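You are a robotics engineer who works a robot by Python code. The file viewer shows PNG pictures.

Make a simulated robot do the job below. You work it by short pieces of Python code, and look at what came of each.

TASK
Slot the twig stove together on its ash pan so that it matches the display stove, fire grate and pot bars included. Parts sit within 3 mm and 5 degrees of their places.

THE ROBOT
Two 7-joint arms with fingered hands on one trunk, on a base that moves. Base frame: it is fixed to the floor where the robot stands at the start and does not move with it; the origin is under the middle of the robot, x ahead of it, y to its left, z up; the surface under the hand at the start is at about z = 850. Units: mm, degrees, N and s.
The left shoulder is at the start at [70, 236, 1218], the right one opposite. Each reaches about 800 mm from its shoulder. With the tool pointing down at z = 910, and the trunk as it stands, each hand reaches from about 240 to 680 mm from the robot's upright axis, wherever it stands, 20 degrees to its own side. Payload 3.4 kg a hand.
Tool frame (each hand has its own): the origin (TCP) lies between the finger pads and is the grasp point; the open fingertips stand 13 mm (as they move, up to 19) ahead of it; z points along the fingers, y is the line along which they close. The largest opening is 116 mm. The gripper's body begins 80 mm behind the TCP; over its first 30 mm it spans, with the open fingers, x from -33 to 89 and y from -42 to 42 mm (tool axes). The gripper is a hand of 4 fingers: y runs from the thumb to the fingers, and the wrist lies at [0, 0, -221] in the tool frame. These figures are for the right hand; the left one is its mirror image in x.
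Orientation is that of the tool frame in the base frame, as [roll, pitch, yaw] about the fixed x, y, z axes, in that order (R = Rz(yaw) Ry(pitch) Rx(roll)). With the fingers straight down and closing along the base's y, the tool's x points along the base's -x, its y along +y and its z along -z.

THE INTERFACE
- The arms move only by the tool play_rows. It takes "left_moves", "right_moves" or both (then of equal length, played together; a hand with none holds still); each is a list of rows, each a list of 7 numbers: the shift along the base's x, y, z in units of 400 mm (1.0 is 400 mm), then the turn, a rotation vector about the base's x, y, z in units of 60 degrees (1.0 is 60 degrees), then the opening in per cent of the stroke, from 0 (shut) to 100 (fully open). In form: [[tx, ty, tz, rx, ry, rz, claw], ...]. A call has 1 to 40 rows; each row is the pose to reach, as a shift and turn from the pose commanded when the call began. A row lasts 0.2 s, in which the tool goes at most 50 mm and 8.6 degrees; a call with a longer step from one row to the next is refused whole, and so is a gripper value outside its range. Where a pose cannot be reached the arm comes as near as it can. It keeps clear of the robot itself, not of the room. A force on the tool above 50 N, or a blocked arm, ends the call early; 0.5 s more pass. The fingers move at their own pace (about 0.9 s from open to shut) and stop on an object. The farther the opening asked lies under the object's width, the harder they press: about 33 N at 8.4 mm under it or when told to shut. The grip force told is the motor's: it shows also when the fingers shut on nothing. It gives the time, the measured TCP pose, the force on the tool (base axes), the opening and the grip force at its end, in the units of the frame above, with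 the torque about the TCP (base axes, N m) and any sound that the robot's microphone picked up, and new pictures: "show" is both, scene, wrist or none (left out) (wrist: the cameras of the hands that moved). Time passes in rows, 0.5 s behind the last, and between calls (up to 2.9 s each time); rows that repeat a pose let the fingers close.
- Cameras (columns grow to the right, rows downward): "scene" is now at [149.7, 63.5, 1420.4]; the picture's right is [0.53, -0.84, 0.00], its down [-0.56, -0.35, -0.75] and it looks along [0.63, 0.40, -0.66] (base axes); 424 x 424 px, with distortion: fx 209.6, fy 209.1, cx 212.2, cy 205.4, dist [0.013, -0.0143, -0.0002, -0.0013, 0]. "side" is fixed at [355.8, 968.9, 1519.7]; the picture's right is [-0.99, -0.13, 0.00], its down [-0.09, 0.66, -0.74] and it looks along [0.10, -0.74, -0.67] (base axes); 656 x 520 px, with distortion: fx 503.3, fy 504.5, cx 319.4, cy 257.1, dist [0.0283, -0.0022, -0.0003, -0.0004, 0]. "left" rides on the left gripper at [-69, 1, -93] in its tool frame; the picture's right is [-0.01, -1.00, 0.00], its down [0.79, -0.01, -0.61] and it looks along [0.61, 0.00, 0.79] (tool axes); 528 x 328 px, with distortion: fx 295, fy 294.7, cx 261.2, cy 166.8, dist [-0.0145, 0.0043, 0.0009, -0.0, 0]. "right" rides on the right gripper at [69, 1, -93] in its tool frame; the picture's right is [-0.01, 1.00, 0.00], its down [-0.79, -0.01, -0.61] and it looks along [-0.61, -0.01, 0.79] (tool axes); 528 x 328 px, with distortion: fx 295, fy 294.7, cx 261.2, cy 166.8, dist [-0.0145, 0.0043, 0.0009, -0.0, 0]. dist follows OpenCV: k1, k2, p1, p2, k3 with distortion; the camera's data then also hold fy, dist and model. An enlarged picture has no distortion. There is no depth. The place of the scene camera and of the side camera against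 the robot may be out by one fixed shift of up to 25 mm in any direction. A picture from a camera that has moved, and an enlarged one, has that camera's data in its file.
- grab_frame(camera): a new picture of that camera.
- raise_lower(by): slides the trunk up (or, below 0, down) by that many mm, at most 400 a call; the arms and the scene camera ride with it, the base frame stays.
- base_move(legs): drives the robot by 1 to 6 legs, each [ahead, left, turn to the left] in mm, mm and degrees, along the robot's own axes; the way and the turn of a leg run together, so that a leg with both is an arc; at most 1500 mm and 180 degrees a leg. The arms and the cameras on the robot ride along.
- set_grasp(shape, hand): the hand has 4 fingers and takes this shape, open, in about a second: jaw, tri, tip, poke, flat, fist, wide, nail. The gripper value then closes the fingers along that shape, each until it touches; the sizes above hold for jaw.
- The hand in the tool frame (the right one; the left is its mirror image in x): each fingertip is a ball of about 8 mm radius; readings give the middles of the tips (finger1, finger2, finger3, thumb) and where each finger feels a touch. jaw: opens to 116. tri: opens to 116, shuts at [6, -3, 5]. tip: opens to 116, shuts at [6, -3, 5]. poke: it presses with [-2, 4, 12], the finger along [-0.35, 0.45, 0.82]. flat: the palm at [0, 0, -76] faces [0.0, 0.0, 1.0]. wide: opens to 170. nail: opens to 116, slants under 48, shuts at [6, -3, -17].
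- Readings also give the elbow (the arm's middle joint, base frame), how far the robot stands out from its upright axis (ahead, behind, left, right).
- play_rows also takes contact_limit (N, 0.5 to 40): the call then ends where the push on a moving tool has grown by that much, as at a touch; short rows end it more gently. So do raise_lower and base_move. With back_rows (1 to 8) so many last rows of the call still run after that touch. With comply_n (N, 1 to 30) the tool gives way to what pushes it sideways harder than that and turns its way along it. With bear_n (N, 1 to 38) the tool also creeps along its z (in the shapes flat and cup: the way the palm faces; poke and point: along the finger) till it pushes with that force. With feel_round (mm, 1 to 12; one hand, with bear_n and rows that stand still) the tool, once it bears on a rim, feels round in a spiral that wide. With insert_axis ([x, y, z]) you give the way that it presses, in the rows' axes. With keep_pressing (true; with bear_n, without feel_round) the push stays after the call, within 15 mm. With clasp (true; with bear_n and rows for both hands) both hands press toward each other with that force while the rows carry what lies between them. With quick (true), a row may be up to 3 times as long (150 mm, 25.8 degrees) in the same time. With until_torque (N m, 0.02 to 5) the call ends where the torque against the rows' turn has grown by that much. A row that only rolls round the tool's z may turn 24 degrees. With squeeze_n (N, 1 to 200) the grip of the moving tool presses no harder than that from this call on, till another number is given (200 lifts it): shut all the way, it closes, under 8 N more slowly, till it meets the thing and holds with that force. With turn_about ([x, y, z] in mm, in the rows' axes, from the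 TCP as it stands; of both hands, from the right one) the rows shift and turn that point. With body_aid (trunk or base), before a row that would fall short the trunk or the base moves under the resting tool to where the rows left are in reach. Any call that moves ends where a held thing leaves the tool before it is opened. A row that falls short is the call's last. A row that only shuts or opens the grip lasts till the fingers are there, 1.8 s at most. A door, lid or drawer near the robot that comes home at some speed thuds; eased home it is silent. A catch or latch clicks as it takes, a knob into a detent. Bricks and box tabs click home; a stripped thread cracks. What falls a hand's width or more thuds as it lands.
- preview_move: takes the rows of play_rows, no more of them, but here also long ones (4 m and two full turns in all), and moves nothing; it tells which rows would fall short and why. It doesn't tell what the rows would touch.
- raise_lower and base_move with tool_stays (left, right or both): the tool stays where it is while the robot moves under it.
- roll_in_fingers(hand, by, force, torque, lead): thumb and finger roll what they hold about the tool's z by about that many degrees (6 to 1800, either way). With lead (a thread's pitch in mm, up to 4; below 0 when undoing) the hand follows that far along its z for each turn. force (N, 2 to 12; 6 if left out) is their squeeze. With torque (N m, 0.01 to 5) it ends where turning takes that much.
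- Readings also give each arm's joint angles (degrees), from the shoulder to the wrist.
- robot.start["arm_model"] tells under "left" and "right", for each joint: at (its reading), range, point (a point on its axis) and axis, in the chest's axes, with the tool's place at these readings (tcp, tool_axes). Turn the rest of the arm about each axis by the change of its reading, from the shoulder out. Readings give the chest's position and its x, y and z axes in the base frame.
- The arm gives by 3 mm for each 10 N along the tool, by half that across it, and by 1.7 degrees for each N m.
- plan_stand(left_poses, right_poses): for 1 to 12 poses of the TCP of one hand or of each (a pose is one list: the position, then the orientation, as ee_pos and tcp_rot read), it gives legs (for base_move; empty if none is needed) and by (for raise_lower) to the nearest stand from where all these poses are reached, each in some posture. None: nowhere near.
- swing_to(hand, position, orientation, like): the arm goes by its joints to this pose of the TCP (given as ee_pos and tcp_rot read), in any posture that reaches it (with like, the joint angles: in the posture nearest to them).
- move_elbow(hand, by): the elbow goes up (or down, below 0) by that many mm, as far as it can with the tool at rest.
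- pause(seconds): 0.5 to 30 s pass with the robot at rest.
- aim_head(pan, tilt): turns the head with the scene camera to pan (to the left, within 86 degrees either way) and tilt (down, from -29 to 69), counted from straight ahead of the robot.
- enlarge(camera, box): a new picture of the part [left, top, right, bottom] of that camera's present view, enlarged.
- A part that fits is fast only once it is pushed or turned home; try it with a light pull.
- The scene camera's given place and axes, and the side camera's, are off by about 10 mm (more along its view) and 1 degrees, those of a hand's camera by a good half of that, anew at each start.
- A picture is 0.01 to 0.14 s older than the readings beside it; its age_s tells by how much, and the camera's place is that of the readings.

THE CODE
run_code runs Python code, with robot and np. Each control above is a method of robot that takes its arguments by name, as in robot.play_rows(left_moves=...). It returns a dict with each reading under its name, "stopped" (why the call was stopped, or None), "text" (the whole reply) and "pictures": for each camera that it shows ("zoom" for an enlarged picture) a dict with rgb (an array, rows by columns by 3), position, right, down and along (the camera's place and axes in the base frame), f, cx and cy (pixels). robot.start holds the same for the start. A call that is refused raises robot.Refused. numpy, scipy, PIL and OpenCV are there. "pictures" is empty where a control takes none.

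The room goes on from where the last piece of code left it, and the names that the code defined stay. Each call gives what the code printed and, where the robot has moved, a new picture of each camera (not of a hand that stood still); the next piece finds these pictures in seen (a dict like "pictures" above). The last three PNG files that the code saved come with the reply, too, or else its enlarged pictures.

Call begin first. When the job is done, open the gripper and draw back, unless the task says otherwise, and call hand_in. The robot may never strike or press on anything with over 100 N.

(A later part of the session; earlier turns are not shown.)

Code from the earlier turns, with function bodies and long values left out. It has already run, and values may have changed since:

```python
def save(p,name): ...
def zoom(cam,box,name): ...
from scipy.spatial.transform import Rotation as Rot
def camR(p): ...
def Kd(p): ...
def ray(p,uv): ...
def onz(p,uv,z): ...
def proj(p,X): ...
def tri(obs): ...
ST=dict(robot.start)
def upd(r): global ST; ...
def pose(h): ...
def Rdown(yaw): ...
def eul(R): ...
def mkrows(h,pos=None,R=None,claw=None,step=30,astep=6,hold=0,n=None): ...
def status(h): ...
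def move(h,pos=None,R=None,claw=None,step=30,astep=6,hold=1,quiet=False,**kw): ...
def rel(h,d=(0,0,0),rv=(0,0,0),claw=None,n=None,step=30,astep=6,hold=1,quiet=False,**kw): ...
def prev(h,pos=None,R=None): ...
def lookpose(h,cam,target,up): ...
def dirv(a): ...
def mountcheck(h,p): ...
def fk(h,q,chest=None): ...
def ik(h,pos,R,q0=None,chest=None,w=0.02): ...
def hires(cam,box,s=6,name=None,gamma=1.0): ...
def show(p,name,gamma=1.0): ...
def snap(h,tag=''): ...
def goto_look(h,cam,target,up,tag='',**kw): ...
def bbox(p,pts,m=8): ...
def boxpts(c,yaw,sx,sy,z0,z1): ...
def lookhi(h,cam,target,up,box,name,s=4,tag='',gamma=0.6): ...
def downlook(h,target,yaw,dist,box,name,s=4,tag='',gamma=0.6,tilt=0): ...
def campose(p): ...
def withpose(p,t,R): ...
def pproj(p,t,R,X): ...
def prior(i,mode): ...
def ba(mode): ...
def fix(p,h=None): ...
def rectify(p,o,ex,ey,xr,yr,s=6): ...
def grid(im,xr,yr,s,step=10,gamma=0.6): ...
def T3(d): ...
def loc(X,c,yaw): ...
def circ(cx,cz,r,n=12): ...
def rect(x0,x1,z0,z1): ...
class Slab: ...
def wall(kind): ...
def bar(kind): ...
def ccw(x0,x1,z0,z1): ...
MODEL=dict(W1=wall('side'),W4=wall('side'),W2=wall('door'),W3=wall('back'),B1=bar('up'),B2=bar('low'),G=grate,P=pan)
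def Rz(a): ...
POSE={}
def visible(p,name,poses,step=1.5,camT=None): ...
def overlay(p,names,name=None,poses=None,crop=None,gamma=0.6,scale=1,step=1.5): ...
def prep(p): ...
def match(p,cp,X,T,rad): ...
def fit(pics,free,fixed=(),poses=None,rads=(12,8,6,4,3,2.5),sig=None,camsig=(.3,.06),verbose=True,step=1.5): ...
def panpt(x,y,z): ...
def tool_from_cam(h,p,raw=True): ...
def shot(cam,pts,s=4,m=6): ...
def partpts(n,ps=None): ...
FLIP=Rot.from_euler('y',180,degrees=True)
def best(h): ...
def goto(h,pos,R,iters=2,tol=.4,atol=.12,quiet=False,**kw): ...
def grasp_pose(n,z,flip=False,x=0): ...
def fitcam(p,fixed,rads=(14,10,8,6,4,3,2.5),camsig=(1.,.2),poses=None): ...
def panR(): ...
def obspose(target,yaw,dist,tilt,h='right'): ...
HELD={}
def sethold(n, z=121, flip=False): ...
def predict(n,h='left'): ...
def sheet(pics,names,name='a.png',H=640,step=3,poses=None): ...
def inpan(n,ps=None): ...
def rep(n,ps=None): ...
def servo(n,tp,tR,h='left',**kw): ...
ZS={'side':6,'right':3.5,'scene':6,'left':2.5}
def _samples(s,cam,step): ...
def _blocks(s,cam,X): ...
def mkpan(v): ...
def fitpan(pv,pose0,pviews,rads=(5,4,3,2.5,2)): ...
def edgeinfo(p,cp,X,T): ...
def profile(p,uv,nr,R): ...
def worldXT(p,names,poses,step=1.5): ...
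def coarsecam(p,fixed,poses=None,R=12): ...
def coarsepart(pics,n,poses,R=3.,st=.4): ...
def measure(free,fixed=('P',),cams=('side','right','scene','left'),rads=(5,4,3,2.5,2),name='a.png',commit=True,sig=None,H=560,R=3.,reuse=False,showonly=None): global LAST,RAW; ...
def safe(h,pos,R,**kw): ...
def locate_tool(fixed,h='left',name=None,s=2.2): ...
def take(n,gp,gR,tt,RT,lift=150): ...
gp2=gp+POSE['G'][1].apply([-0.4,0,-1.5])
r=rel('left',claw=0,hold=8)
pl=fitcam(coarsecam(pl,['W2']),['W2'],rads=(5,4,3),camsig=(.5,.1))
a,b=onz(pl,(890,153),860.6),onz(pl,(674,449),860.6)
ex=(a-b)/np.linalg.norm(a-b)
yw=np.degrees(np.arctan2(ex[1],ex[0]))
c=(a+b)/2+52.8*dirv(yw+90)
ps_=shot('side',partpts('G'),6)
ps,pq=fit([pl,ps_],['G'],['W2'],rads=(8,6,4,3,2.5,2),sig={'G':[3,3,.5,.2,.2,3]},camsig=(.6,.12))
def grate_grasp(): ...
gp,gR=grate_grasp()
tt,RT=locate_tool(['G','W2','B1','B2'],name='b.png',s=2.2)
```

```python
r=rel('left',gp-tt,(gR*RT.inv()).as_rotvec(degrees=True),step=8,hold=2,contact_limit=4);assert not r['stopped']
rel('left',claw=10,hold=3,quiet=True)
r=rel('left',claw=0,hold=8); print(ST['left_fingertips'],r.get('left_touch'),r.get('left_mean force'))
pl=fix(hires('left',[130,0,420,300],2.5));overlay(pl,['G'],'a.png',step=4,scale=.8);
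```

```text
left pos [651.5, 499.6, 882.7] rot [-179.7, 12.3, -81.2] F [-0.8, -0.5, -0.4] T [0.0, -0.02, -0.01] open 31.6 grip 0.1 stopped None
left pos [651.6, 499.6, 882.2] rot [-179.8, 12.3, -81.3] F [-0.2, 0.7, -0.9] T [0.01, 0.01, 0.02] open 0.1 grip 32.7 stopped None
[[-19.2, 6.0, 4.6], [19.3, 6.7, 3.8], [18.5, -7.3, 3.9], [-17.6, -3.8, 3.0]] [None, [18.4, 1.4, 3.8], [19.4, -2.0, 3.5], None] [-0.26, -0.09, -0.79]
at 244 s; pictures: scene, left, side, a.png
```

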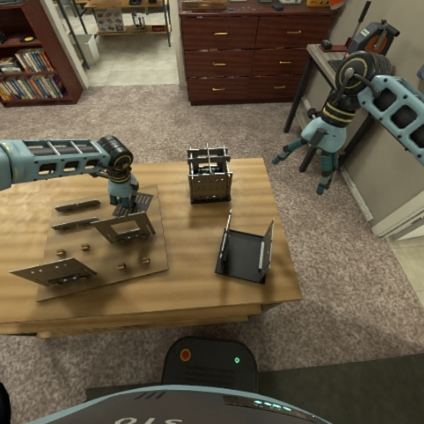

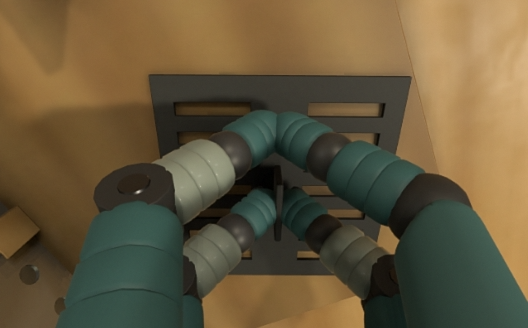

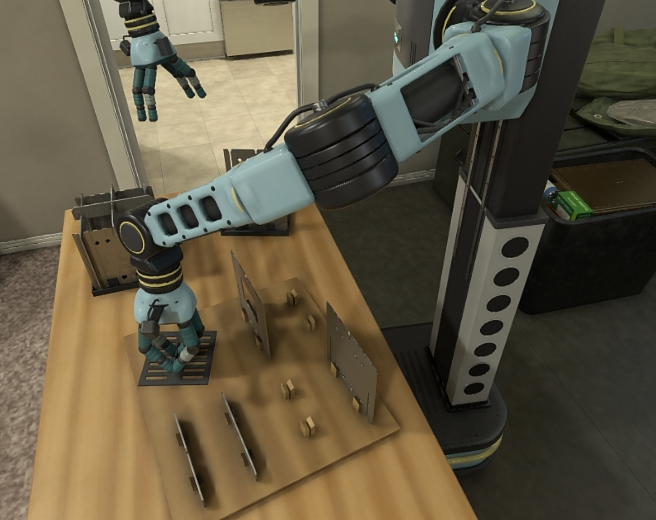

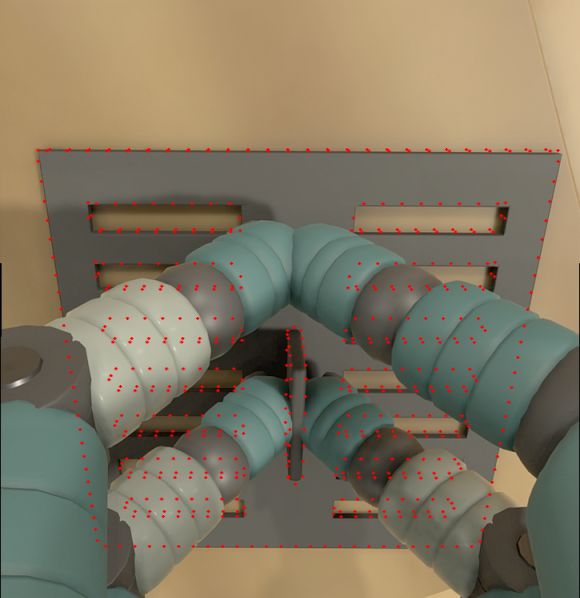

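```python
def inhand(n,name='a.png',s=2.5,box=(100,0,440,328),rads=(10,8,6,4,3,2.5,2)):
    p=fix(hires('left',list(box),s));t,R=tool_from_cam('left',p,False)
    ps={n:(t+R.apply(HELD[n][0]),R*HELD[n][1])}
    ps,pq=fit([p],[n],[],poses=ps,rads=rads,camsig=(.001,.001),verbose=False)
    new=(R.inv().apply(ps[n][0]-t),R.inv()*ps[n][1]);print('in hand change',new[0]-HELD[n][0],(HELD[n][1].inv()*new[1]).as_rotvec(degrees=True));HELD[n]=new
    POSE[n]=ps[n];print(n,ps[n][0],ps[n][1].as_euler('ZYX',degrees=True))
    if name: overlay(pq[0],[n],name,poses=ps,step=4,scale=.7)
HELD['G']=(gR.inv().apply(POSE['G'][0]-gp),gR.inv()*POSE['G'][1])
inhand('G',None)
r=rel('left',[0,0,15],step=3,hold=4);print(ST['left_mean force'],r.get('left_touch'))
inhand('G')
```

```text
in hand change [-1.35 -0.11 -0.44] [-0.17  0.11 -0.1 ]
G [653.78 483.44 859.27] [98.59 -0.16 -0.41]
left pos [651.1, 501.0, 898.4] rot [-179.6, 12.3, -81.1] F [0.6, -0.1, -1.4] T [0.02, 0.03, 0.0] open 0.1 grip 32.8 stopped None
[0.03, 0.0, -1.19] [None, [19.0, 1.0, 3.5], [18.9, -2.8, 3.8], None]
in hand change [ 0.01 -0.01 -0.02] [ 0.   -0.02  0.03]
G [654.62 483.28 875.08] [98.78 -0.27 -0.45]
at 246 s; pictures: scene, left, side, a.png
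```

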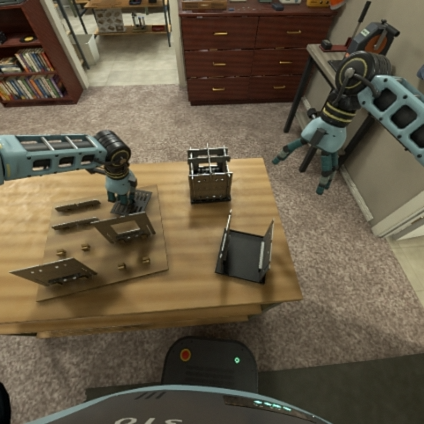

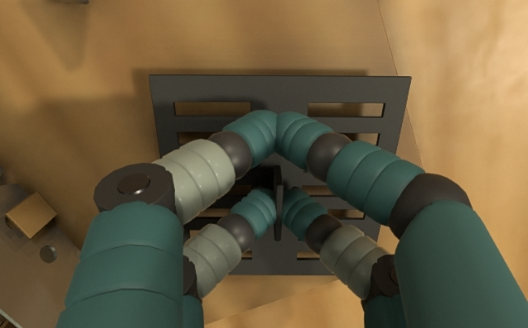

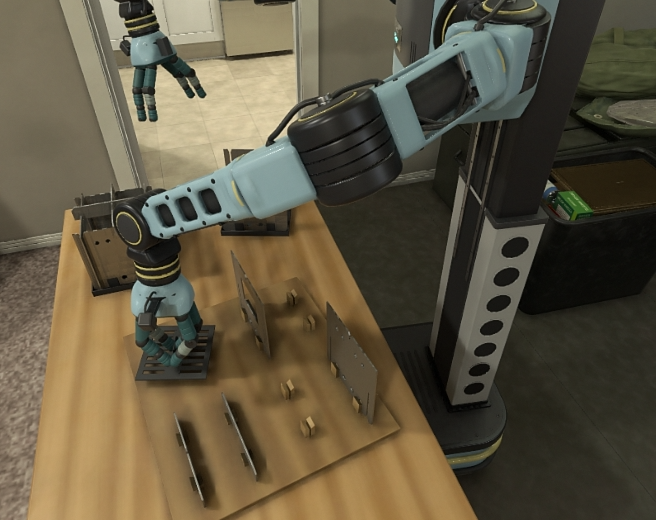

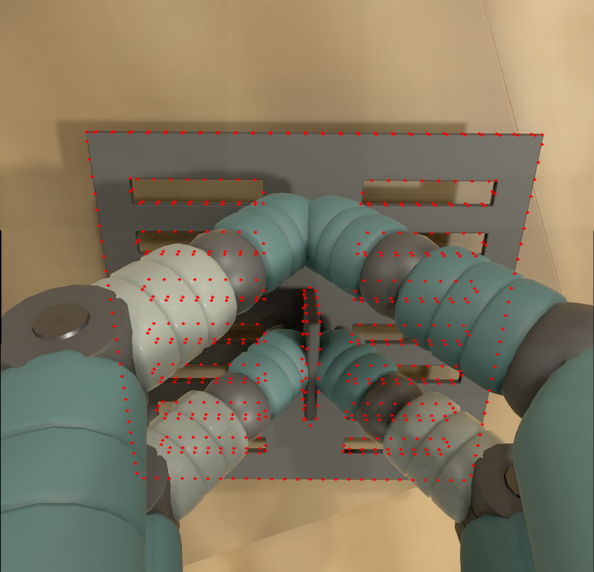

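```python
op,oR=obspose(panpt(0,0,65),168,370,-10);print(op)
safe('right',op,oR,hold=2);print(ST['right_joint angles'],ST['right_elbow'])
rel('left',[0,0,165],step=15,hold=1)
def toolfor(n,tp,tR):
    t2=POSE['P'][0]+panR().apply(tp);R2=panR()*tR;Rt=R2*HELD[n][1].inv();return t2-Rt.apply(HELD[n][0]),Rt
a,b=toolfor('G',[0,2,190],Rz(90));safe('left',a,b,step=20,hold=1)
a,b=toolfor('G',[0,2,150],Rz(90));safe('left',a,b,step=10,hold=3);print(ST['left_joint angles'])
inhand('G',None)
measure(['G','W1','W4'],['P'],R=2,H=480);
```

```text
[ 798.54   43.03 1086.  ]
right pos [796.1, 40.6, 1086.7] rot [-179.5, 10.0, -12.0] F [0.0, -0.8, -0.1] T [0.0, 0.03, 0.02] open 115.7 grip 0.1 stopped None
[81.9, 25.6, -69.8, 64.2, -95.9, 103.9, -25.2] [577.1, -195.7, 1271.8]
left pos [650.3, 500.2, 1063.7] rot [-179.5, 12.5, -81.0] F [-0.8, 0.2, -1.6] T [0.04, -0.01, 0.0] open 0.1 grip 33.4 stopped None
left pos [614.5, 101.3, 1060.4] rot [179.9, 12.3, -83.2] F [-0.1, 0.6, -1.4] T [0.0, 0.03, 0.02] open 0.1 grip 33.6 stopped None
left pos [610.4, 103.1, 1024.2] rot [179.9, 12.2, -83.2] F [-0.5, 0.3, -1.0] T [0.0, 0.01, -0.06] open 0.1 grip 33.5 stopped None
[99.2, -2.7, -106.9, 86.9, -83.9, 85.2, 79.6]
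in hand change [ 0.1  -0.1   0.04] [-0.23  0.01  0.08]
G [ 612.33   87.17 1001.32] [97.03  0.01 -0.28]
s0:G n1075 0.31 | s0:W1 n826 0.60 | s0:W4 n452 0.35 | s0:P n604 0.31 | r1:G n1193 0.30 | r1:W1 n594 0.29 | r1:W4 n615 0.17 | r1:P n729 0.27 | s2:G n778 0.42 | s2:W1 n634 0.41 | s2:W4 n383 0.24 | s2:P n411 0.23 | l3:G n699 0.64 | l3:W1 n702 0.41 | l3:W4 n116 0.95 | l3:P n479 0.24
G [612.45  84.79 999.97] ypr [96.86  0.17  0.06] d [-0.32  0.27 -0.14  0.34  0.16 -0.18] sd [0.09 0.08 0.09 0.06 0.06 0.05]
W1 [607.54 138.12 852.81] ypr [-173.04   -0.05    1.91] d [ 0.07 -0.13  0.1  -0.02 -0.02 -0.1 ] sd [0.07 0.06 0.11 0.05 0.07 0.04]
W4 [621.33  28.75 852.6 ] ypr [ 6.93  0.01 -0.03] d [-0.08  0.47 -0.21  0.11  0.01 -0.08] sd [0.09 0.08 0.15 0.06 0.1  0.06]
G in pan: base [ -1.76   1.53 150.55] ypr [89.92  0.17  0.06]
W1 in pan: base [-0.2  55.06  3.39] ypr [-179.98   -0.05    1.91] top [ -0.08  59.39 133.31]
W4 in pan: base [  0.29 -55.17   3.18] ypr [ 0.    0.01 -0.03] top [  0.31 -55.09 133.18]
at 258 s; pictures: scene, right, left, side, a.png
```

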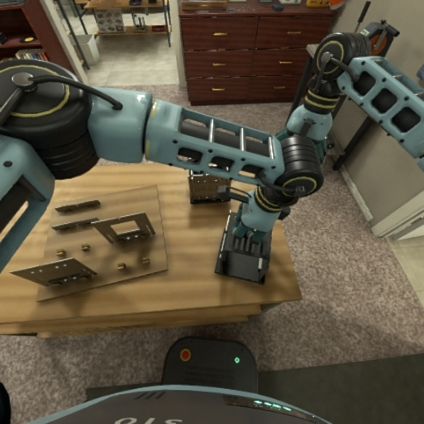

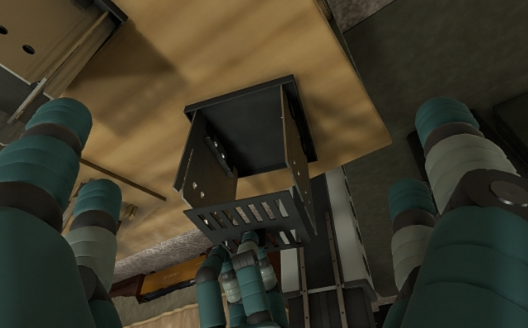

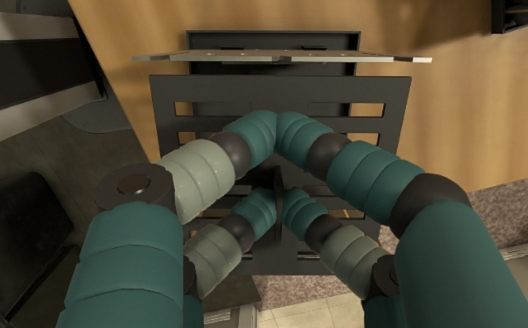

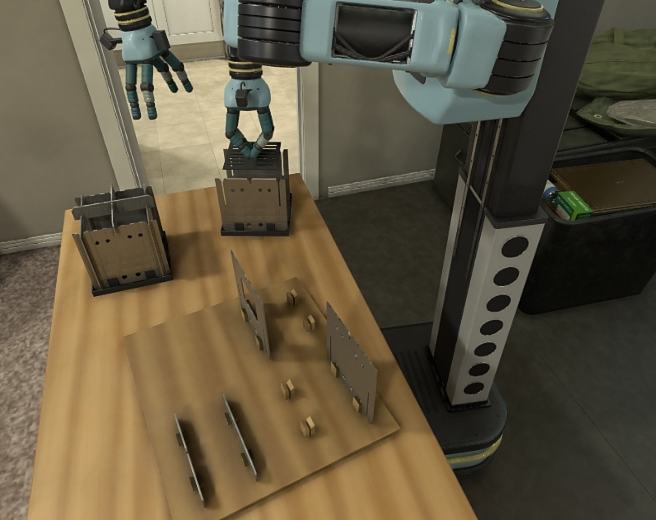

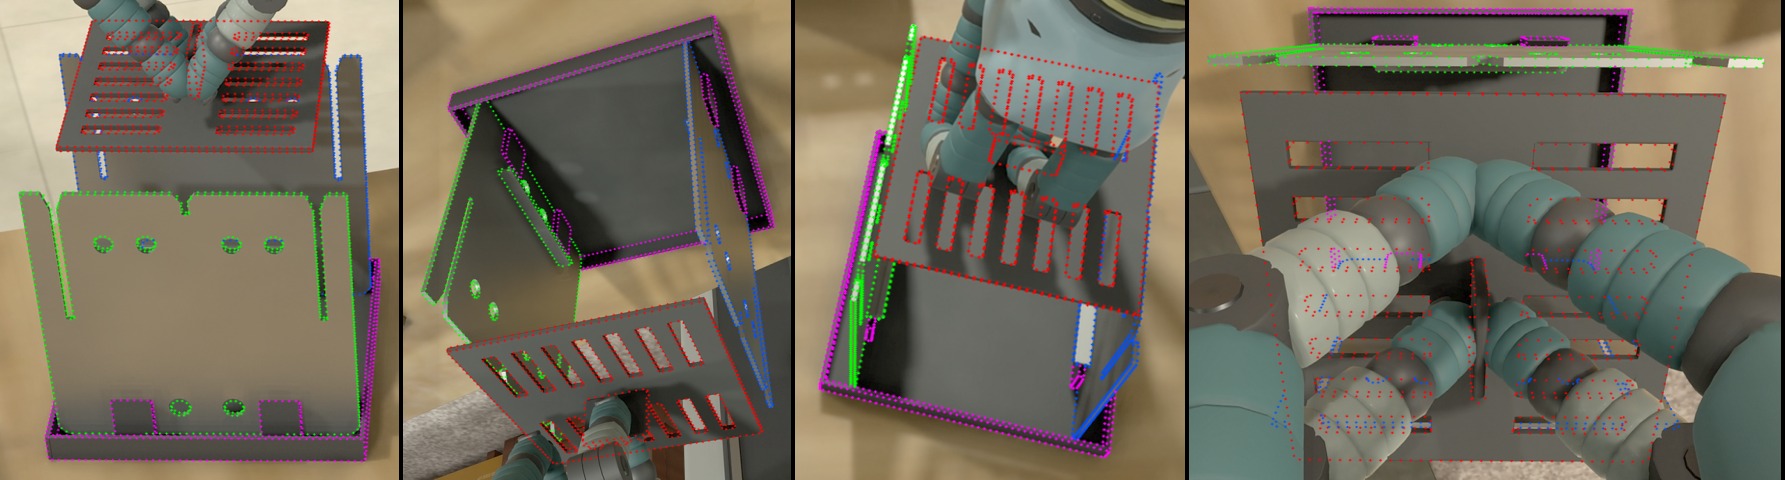

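```python
r=servo('G',[0,2.1,140],Rz(90),contact_limit=3,step=3);assert not r['stopped']
r=servo('G',[0,1.8,110],Rz(90),contact_limit=2.5,step=3);assert not r['stopped']
measure(['G','W1','W4'],['P'],R=1.5,name=None,cams=('right','scene','left'))
r=servo('G',[0,0.7,48],Rz(90),contact_limit=2.5,step=4);assert not r['stopped']
measure(['G','W1','W4'],['P'],R=1.5,H=520,cams=('side','right','scene','left'),showonly=('right','scene','left'));
```

```text
shift [  1.64   0.71 -10.5 ] turn [ 0.18 -0.04  0.08]
left pos [611.9, 104.0, 1012.0] rot [179.9, 12.2, -83.1] F [-0.4, 0.0, -1.2] T [0.0, 0.01, -0.01] open 0.1 grip 32.9 stopped None
meanF [-0.18, 0.26, -1.14]
shift [  0.04  -0.3  -30.  ] turn [0. 0. 0.]
left pos [612.0, 102.1, 983.1] rot [-180.0, 12.3, -83.2] F [0.6, 0.7, -1.9] T [0.02, 0.0, 0.02] open 0.1 grip 32.9 stopped None
meanF [0.25, 0.11, -1.22]
r0:G n885 0.25 | r0:W1 n540 0.30 | r0:W4 n637 0.20 | r0:P n642 0.24 | s1:G n774 0.38 | s1:W1 n631 0.50 | s1:W4 n506 0.26 | s1:P n420 0.24 | l2:G n600 0.56 | l2:W1 n662 0.22 | l2:W4 n193 0.28 | l2:P n383 0.30
G [614.58  84.82 959.48] ypr [96.84  0.04  0.01] d [ 0.04 -0.12  0.15  0.01  0.04 -0.09] sd [0.09 0.09 0.15 0.1  0.1  0.06]
W1 [607.8  137.98 852.54] ypr [-173.07    0.09    1.96] d [-0.34  0.47  0.62  0.05  0.14 -0.03] sd [0.14 0.07 0.21 0.06 0.13 0.05]
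W4 [621.44  28.67 852.48] ypr [ 6.93 -0.01 -0.04] d [ 0.21  0.19 -0.22 -0.   -0.02 -0.  ] sd [0.16 0.08 0.18 0.07 0.13 0.06]
G in pan: base [  0.36   1.3  110.05] ypr [89.91  0.04  0.01]
W1 in pan: base [ 0.05 54.89  3.12] ypr [180.     0.09   1.96] top [ -0.16  59.34 133.04]
W4 in pan: base [  0.38 -55.27   3.06] ypr [-0.   -0.01 -0.04] top [  0.36 -55.18 133.06]
shift [ -0.31  -0.66 -62.04] turn [ 0.04 -0.    0.09]
left pos [612.5, 103.2, 922.4] rot [179.9, 12.3, -82.7] F [0.3, -0.6, -2.1] T [-0.01, 0.0, 0.02] open 0.1 grip 32.9 stopped None
meanF [0.13, -0.15, -1.17]
s0:G n24 0.74 | s0:W1 n733 0.58 | s0:W4 n471 0.34 | s0:P n597 0.27 | r1:G n647 0.49 | r1:W1 n503 0.24 | r1:W4 n640 0.21 | r1:P n630 0.22 | s2:G n685 0.39 | s2:W1 n553 0.40 | s2:W4 n502 0.19 | s2:P n411 0.23 | l3:G n391 0.52 | l3:W1 n271 0.77 | l3:W4 n10 0.85 | l3:P n383 0.29
G [613.87  84.65 897.64] ypr [97.3   0.09  0.07] d [ 0.19  0.09 -0.08  0.07  0.09  0.37] sd [0.07 0.09 0.13 0.13 0.14 0.08]
W1 [607.71 137.97 852.71] ypr [-172.99    0.01    1.87] d [ 0.12  0.21  0.47 -0.09 -0.07  0.08] sd [0.08 0.06 0.11 0.05 0.08 0.05]
W4 [621.28  28.72 852.53] ypr [6.95 0.05 0.02] d [0.03 0.09 0.15 0.06 0.06 0.02] sd [0.09 0.08 0.18 0.07 0.1  0.06]
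G in pan: base [-0.37  1.21 48.22] ypr [90.37  0.09  0.07]
W1 in pan: base [-0.04 54.89  3.29] ypr [-179.92    0.01    1.87] top [ -0.08  59.13 133.22]
W4 in pan: base [  0.23 -55.2    3.11] ypr [0.02 0.05 0.02] top [  0.35 -55.25 133.11]
at 267 s; pictures: scene, left, side, a.png
```

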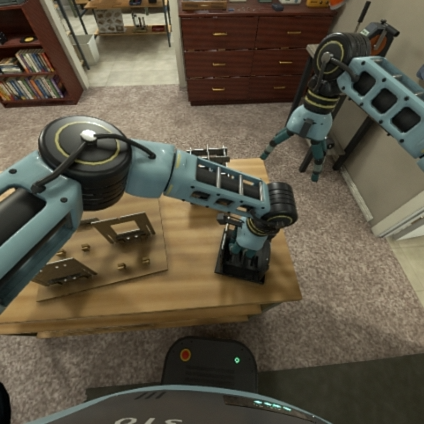

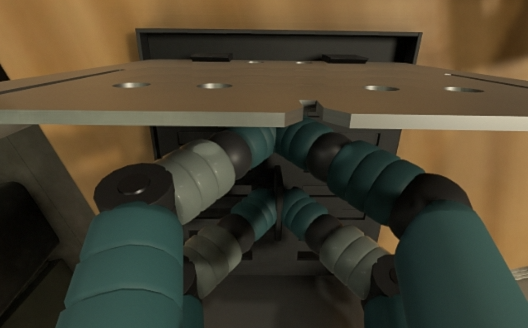

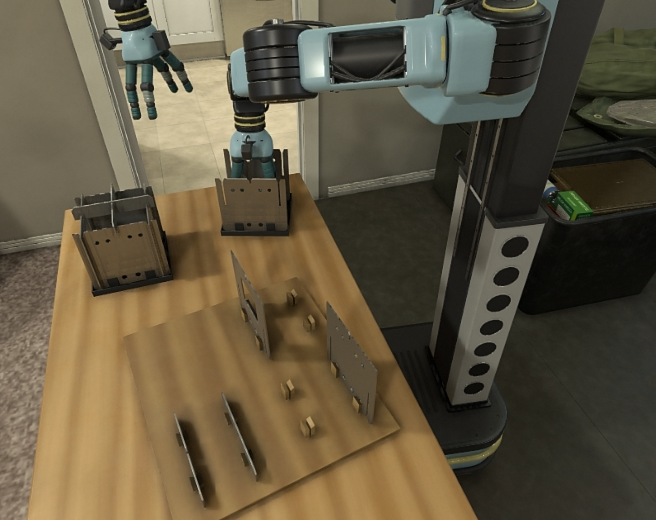

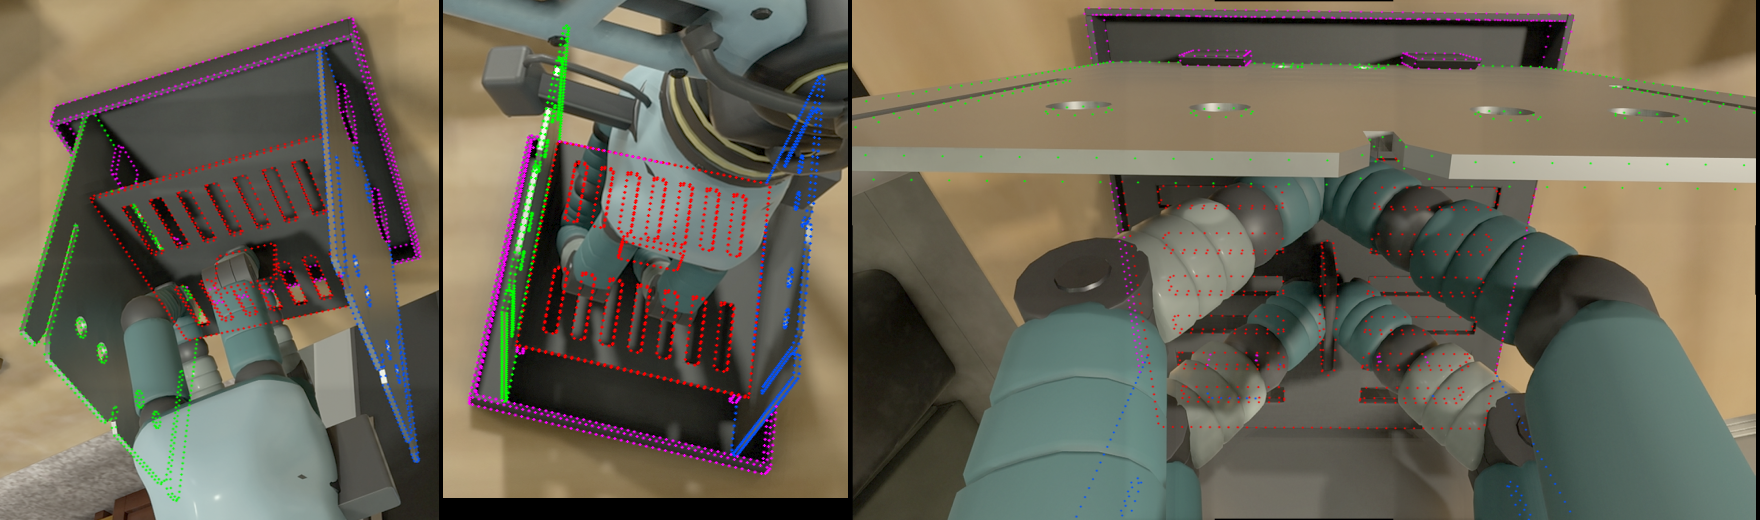

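```python
r=servo('G',[0.1,0.3,37],Rz(90),contact_limit=2.5,step=2);assert not r['stopped']
measure(['G'],['P','W1','W4'],R=1.2,name=None,cams=('right','scene'))
t,R=inpan('G')
if abs(t[0]-.1)>.3 or abs(t[1]-.3)>.6 or abs(R.as_euler('ZYX',degrees=True)[0]-90)>.25:
    r=servo('G',[0.1,0.3,36],Rz(90),contact_limit=2.5,step=1)
    measure(['G'],['P','W1','W4'],R=1.2,name=None,cams=('right','scene'))
```

```text
shift [  0.65  -0.87 -11.2 ] turn [ 0.09 -0.06 -0.37]
left pos [612.7, 101.0, 909.3] rot [179.9, 12.4, -83.1] F [0.0, 0.8, -1.4] T [0.0, -0.02, -0.02] open 0.1 grip 33.1 stopped None
meanF [0.26, 0.34, -1.36]
r0:G n385 0.46 | r0:P n610 0.21 | r0:W1 n514 0.24 | r0:W4 n643 0.18 | s1:G n575 0.44 | s1:P n447 0.14 | s1:W1 n515 0.40 | s1:W4 n467 0.21
G [614.61  83.78 885.93] ypr [96.97 -0.14  0.06] d [ 0.01 -0.26 -0.09  0.06 -0.14  0.04] sd [0.1  0.13 0.18 0.23 0.27 0.13]
G in pan: base [ 0.26  0.26 36.51] ypr [90.04 -0.14  0.06]
at 269 s; pictures: scene, left, side, 794_zoom.png, 795_zoom.png, 796_zoom.png
```

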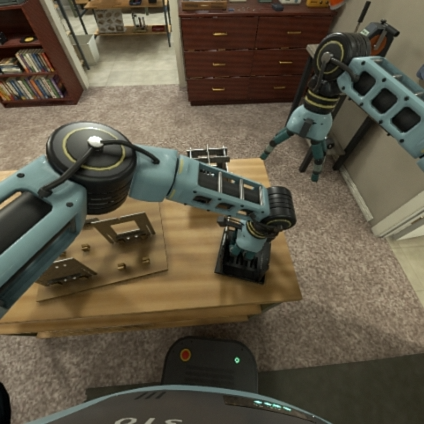

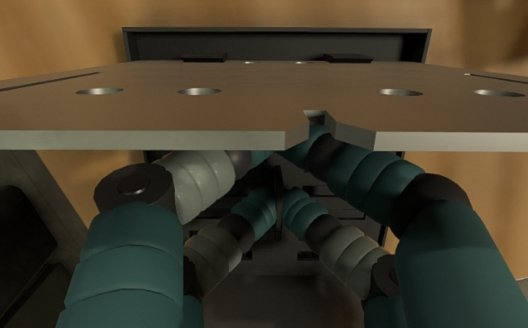

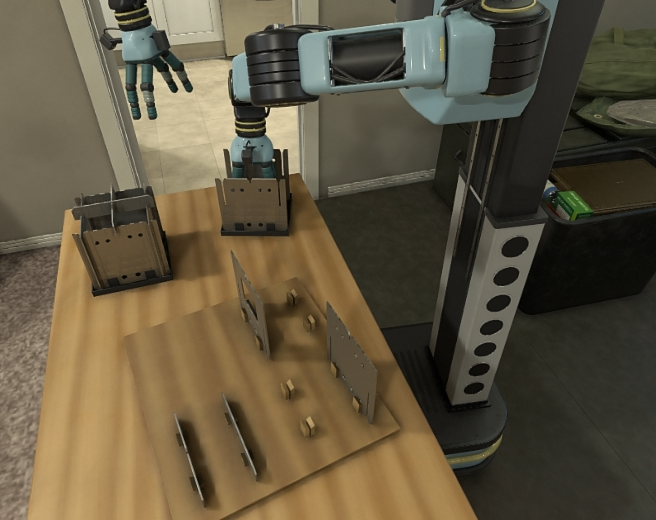

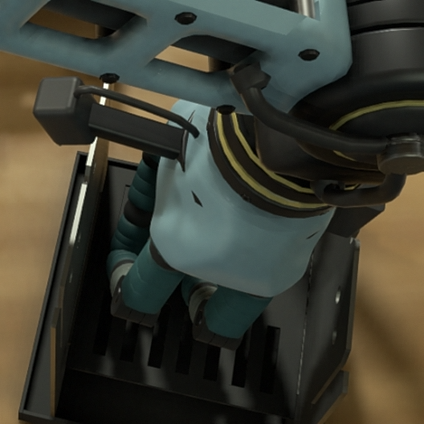

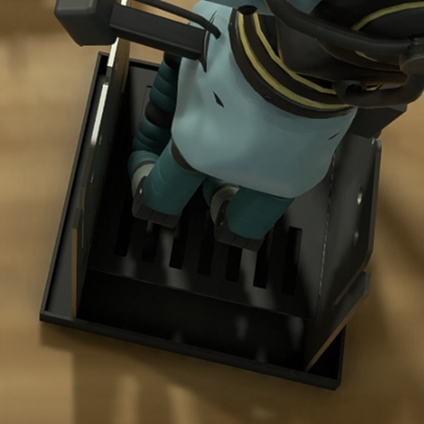

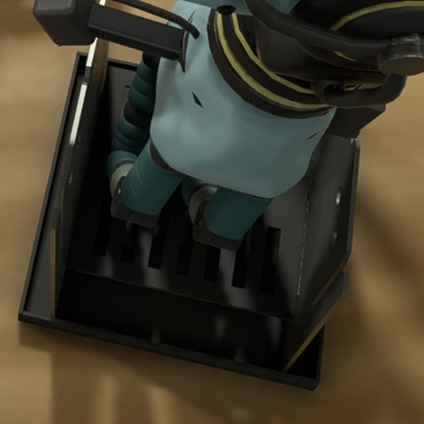

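```python
def settle(h='left',w=1.2,maxd=4.,dz=.6,extra=0.):
    tot=0
    while tot<maxd:
        r=rel(h,[0,0,-dz],n=1,hold=7,quiet=True);tot+=dz;F=ST[h+'_mean force'];print(round(tot,1),F,ST[h+'_torque'])
        if F[2]>-0.25*w+extra: return True
    return False
ok=settle(w=1.2,maxd=4.5);print(ok)
if ok:
    rel('left',claw=5,hold=5);rel('left',claw=18,hold=4)
    r=rel('left',panR().apply([0,1,110]),step=8,hold=3,contact_limit=3)
    POSE['G']=(panpt(.2,.3,34.2),panR()*Rz(90))
    measure(['G','W1','W4'],['P'],R=2,H=480,cams=('right','scene','left'))
```

```text
0.6 [0.02, 0.1, -1.38] [0.04, -0.01, -0.02]
1.2 [-0.03, -0.1, -1.15] [-0.03, -0.02, 0.01]
1.8 [0.01, -0.16, -1.3] [0.02, 0.0, 0.0]
2.4 [0.46, 0.02, 0.06] [-0.01, -0.04, 0.01]
True
left pos [612.3, 100.8, 907.7] rot [-180.0, 12.4, -83.1] F [-0.3, 0.2, 0.3] T [0.0, 0.0, 0.02] open 5.9 grip 0.1 stopped None
left pos [612.3, 100.8, 907.7] rot [-180.0, 12.4, -83.1] F [-0.6, -0.3, -0.5] T [-0.01, 0.0, 0.03] open 21.2 grip 0.0 stopped None
left pos [611.9, 102.1, 1017.8] rot [179.9, 12.4, -83.1] F [-0.3, 0.9, -0.4] T [0.01, -0.03, 0.02] open 21.2 grip 0.0 stopped None
r0:G n544 0.31 | r0:W1 n602 0.57 | r0:W4 n617 0.19 | r0:P n566 0.26 | s1:G n786 0.65 | s1:W1 n548 0.81 | s1:W4 n481 0.25 | s1:P n370 0.17 | l2:G n797 0.53 | l2:W1 n335 0.71 | l2:W4 n385 0.56 | l2:P n408 0.23
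G [615.1   83.98 884.4 ] ypr [96.97 -0.09 -0.04] d [ 0.01 -0.15  0.11 -0.04 -0.09  0.04] sd [0.08 0.09 0.17 0.15 0.18 0.08]
W1 [608.38 137.28 851.14] ypr [-172.82    1.65    1.26] d [ 0.67 -0.24 -0.63 -0.61  1.64  0.13] sd [0.19 0.08 0.3  0.07 0.17 0.06]
W4 [621.23  28.76 852.38] ypr [ 6.94  0.07 -0.06] d [ 0.09 -0.01 -0.02 -0.08  0.02 -0.01] sd [0.15 0.08 0.21 0.06 0.15 0.06]
G in pan: base [ 0.77  0.4  34.98] ypr [90.04 -0.09 -0.04]
W1 in pan: base [ 0.54 54.13  1.72] ypr [-179.75    1.65    1.26] top [ -3.22  56.97 131.64]
W4 in pan: base [  0.18 -55.15   2.96] ypr [ 0.01  0.07 -0.06] top [  0.34 -55.02 132.96]
at 286 s; pictures: scene, left, side, a.png
```

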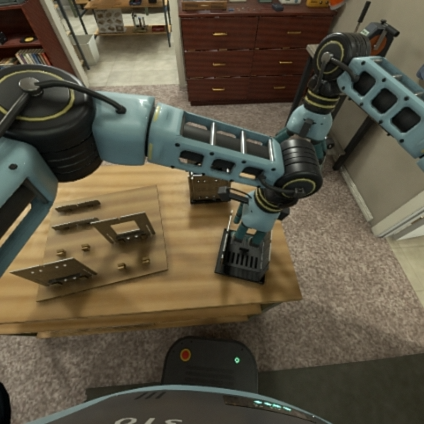

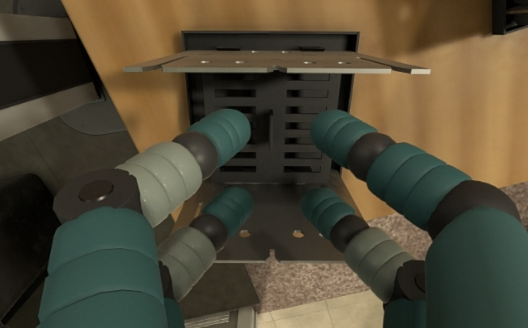

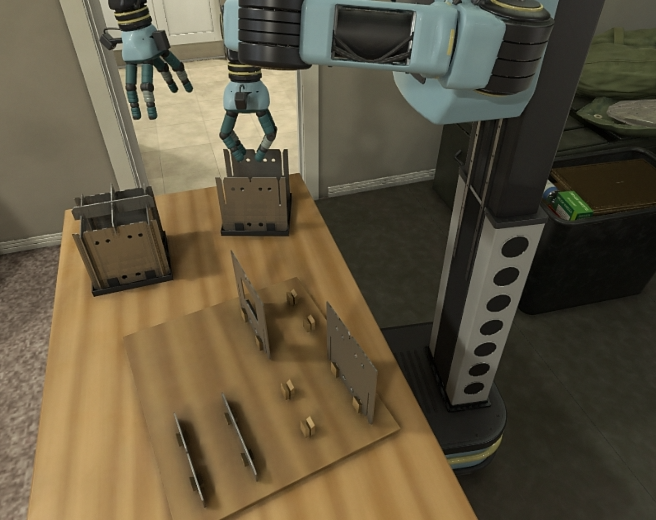

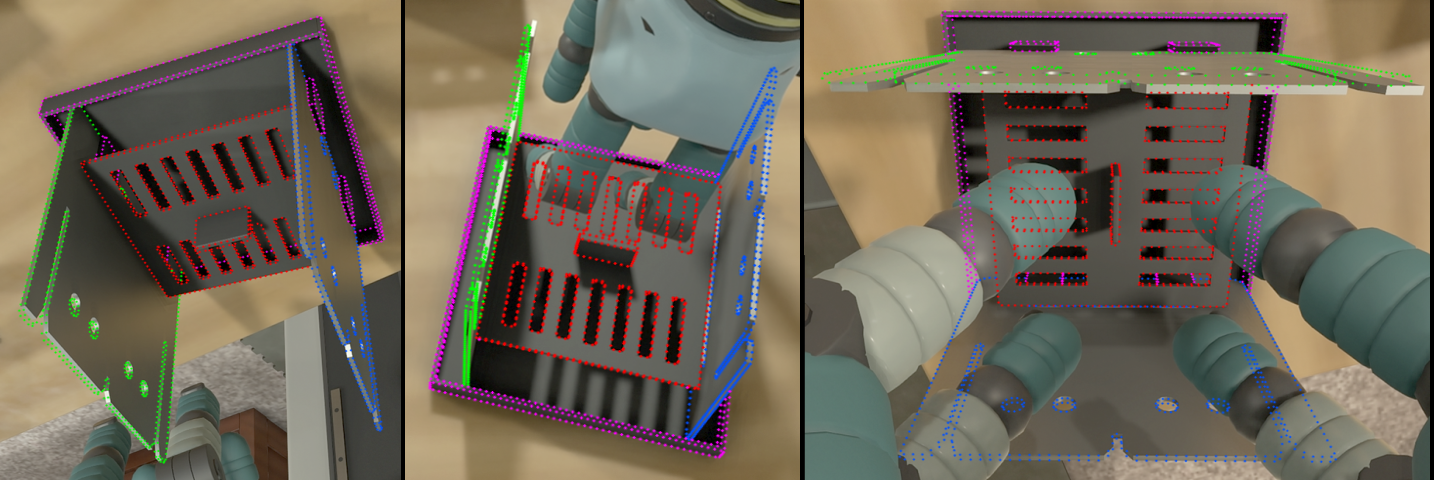

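```python
POSE['W1']=(panpt(0,55.,3.2),panR()*Rz(180));POSE['W4']=(panpt(0.3,-55.2,3.2),panR())
SIG={'W1':[2,2,1,2,.2,1],'W4':[2,2,1,2,.2,1]}
measure(['G','W1','W4'],['P'],R=2,H=480,cams=('side','right','scene','left'),sig=SIG,showonly=('right','scene','left'));
```

```text
s0:G n15 0.96 | s0:W1 n778 0.52 | s0:W4 n593 0.42 | s0:P n613 0.29 | r1:G n498 0.34 | r1:W1 n675 0.27 | r1:W4 n609 0.20 | r1:P n564 0.27 | s2:G n787 0.60 | s2:W1 n711 0.63 | s2:W4 n488 0.25 | s2:P n463 0.25 | l3:G n758 0.50 | l3:W1 n664 0.18 | l3:W4 n387 0.51 | l3:P n392 0.24
G [615.06  84.05 884.59] ypr [97.01 -0.12  0.01] d [-0.09 -0.09  0.06  0.05 -0.03  0.04] sd [0.08 0.08 0.14 0.15 0.18 0.08]
W1 [607.69 137.95 852.73] ypr [-173.01    0.      0.02] d [-0.05  0.25  0.77  0.02  0.    0.06] sd [0.08 0.07 0.11 0.05 0.07 0.04]
W4 [621.35  28.76 852.55] ypr [ 6.97  0.03 -0.11] d [ 0.16  0.    0.33 -0.11  0.03  0.03] sd [0.08 0.07 0.14 0.06 0.08 0.05]
G in pan: base [ 0.74  0.47 35.17] ypr [90.08 -0.12  0.01]
W1 in pan: base [-0.06 54.87  3.3 ] ypr [-179.94    0.      0.02] top [ -0.07  54.91 133.3 ]
W4 in pan: base [  0.31 -55.17   3.13] ypr [ 0.03  0.03 -0.11] top [  0.38 -54.93 133.13]
at 286 s; pictures: a.png
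```

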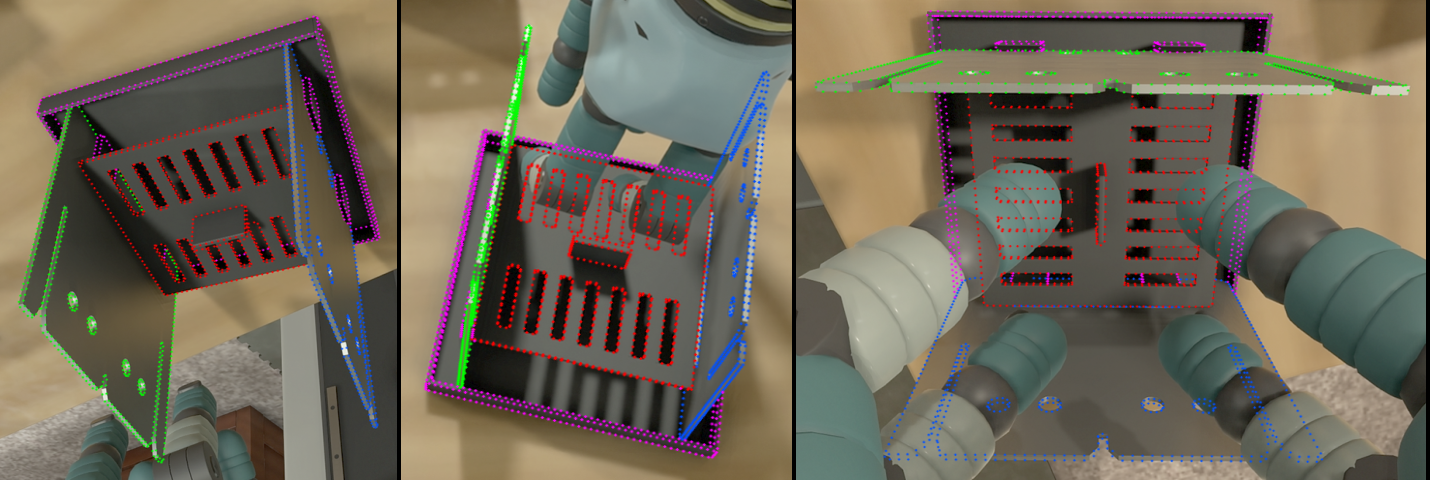

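```python
op,oR=obspose(panpt(20,0,80),150,380,-18);print(op,panR().inv().apply(op-POSE['P'][0]))
rel('left',[0,0,70],hold=1)
safe('right',op,oR,hold=2);print(ST['right_joint angles'])
rel('left',claw=30,hold=2,quiet=True)
gp,gR=grasp_pose('W2',122)
safe('left',gp+[0,0,100],gR)
safe('left',gp+gR.apply([0,0,-30]),gR,hold=3);print(ST['left_joint angles'])
tt,RT=locate_tool(['W2','W3','P','W1','W4'],name='a.png');print('tool in grasp frame',gR.inv().apply(tt-gp),(gR.inv()*RT).as_rotvec(degrees=True))
```

```text
[ 823.07  -24.67 1078.77] [ 194.1  -132.56  229.35]
left pos [612.3, 101.1, 1089.0] rot [180.0, 12.4, -83.2] F [-0.1, 0.9, -0.3] T [0.04, 0.01, 0.01] open 21.2 grip 0.1 stopped None
Traceback (most recent call last):
  File "code65", line 4, in <module>
    safe('right',op,oR,hold=2);print(ST['right_joint angles'])
    ~~~~^^^^^^^^^^^^^^^^^^^^^^
  File "code46", line 4, in safe
    if not t.startswith('every row is in reach'): raise RuntimeError(t)
                                                  ^^^^^^^^^^^^^^^^^^^^^
RuntimeError: right hand would fall short: row 4 (row 4: the arm is stretched; short by 11.0 mm and 3.0 degrees; no clear posture reaches the last pose from here; it does with the base 100.0 mm ahead and 0.0 to the left; it does with the tool turned by [3.0, -14.0, -3.0] degrees about the base axes; with body_aid the robot looks for a place from which the rows are in reach)
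right fingertips at the last pose, as now bent (base frame): [[803.0, -89.0, 1068.0], [772.0, -71.0, 1080.0], [838.0, 43.0, 1080.0], [869.0, 25.0, 1068.0]]
at 287 s; pictures: scene, left, side
```

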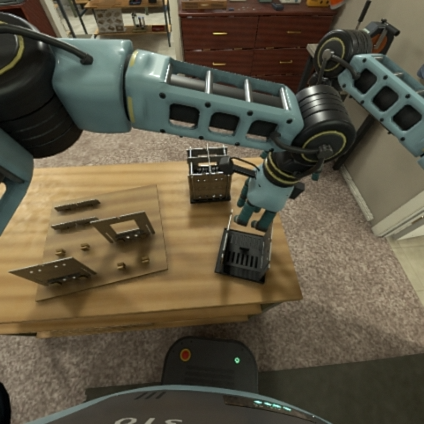

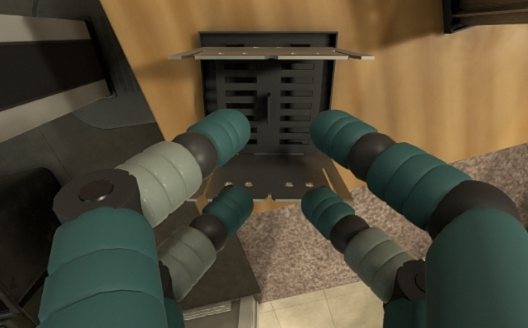

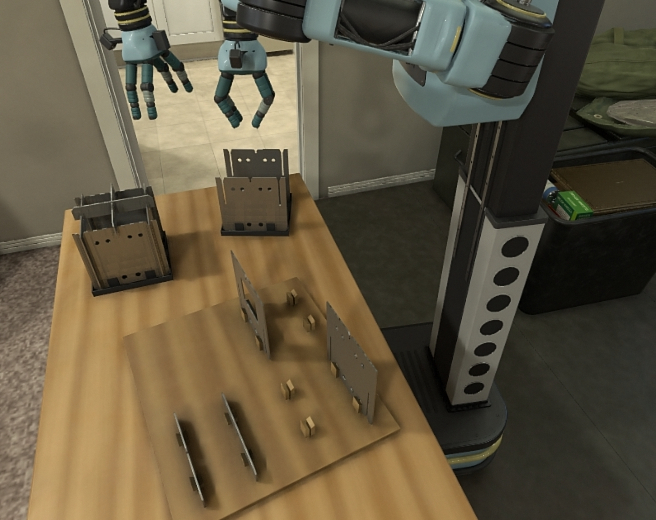

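```python
op,oR=obspose(panpt(15,0,90),138,360,-18);print(op,panR().inv().apply(op-POSE['P'][0]))
safe('right',op,oR,hold=2);print(ST['right_joint angles'])
ZS['left']=4
measure(['G','W1','W4'],['P'],R=1,cams=('side','right','scene','left'),sig=SIG,name=None);ZS['left']=2.5
rel('left',claw=30,hold=2,quiet=True)
gp,gR=grasp_pose('W2',122)
safe('left',gp+[0,0,100],gR)
safe('left',gp+gR.apply([0,0,-30]),gR,hold=3);print(ST['left_joint angles'])
tt,RT=locate_tool(['W2','W3','P','W1','W4'],name='a.png');print('tool in grasp frame',gR.inv().apply(tt-gp),(gR.inv()*RT).as_rotvec(degrees=True))
```

```text
[ 778.84  -51.02 1077.4 ] [ 147.01 -153.38  227.98]
right pos [777.1, -49.8, 1077.8] rot [179.4, 17.5, -42.3] F [0.4, 1.1, 0.6] T [0.03, 0.02, 0.0] open 115.7 grip 0.1 stopped None
[73.8, 45.7, -63.0, 78.9, -87.5, 101.7, -0.3]
s0:G n16 1.18 | s0:W1 n781 0.52 | s0:W4 n681 0.41 | s0:P n626 0.29 | r1:G n179 0.66 | r1:W1 n683 0.41 | r1:W4 n747 0.17 | r1:P n597 0.24 | s2:G n1050 0.69 | s2:W1 n722 0.57 | s2:W4 n586 0.24 | s2:P n411 0.26 | l3:G n949 0.54 | l3:W1 n690 0.23 | l3:W4 n477 0.63 | l3:P n404 0.26
G [614.95  83.92 884.54] ypr [96.97  0.19 -0.04] d [ 0.    0.06  0.02 -0.04  0.31 -0.05] sd [0.08 0.07 0.16 0.2  0.2  0.07]
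W1 [607.64 137.89 852.73] ypr [-173.01   -0.01    0.05] d [-0.13  0.25  0.07  0.03 -0.01 -0.01] sd [0.07 0.06 0.11 0.05 0.07 0.04]
W4 [621.31  28.95 852.67] ypr [ 7.13  0.03 -0.09] d [-0.09  0.13  0.19  0.01  0.    0.16] sd [0.07 0.08 0.11 0.07 0.06 0.05]
G in pan: base [ 0.61  0.36 35.12] ypr [90.03  0.19 -0.04]
W1 in pan: base [-0.13 54.82  3.3 ] ypr [-179.95   -0.01    0.05] top [ -0.1   54.92 133.3 ]
W4 in pan: base [  0.29 -54.97   3.25] ypr [ 0.19  0.03 -0.09] top [  0.37 -54.76 133.24]
left pos [549.3, 419.5, 1077.5] rot [179.1, 0.1, -55.6] F [0.0, 0.4, 0.4] T [0.03, -0.03, 0.02] open 35.2 grip 0.1 stopped None
left pos [548.5, 415.5, 1011.9] rot [178.8, 0.0, -55.5] F [0.0, 0.4, -0.3] T [-0.02, 0.02, 0.01] open 35.2 grip 0.0 stopped None
[101.7, 66.4, -112.2, 116.5, -91.3, 76.6, 68.7]
fitcam left [ 0.75  1.05  0.39 -0.07  0.25 -0.29] n 1151 med 0.53
tool in grasp frame [  0.96   1.01 -31.93] [-0.16  0.17 -0.11]
at 296 s; pictures: scene, right, left, side, a.png
```

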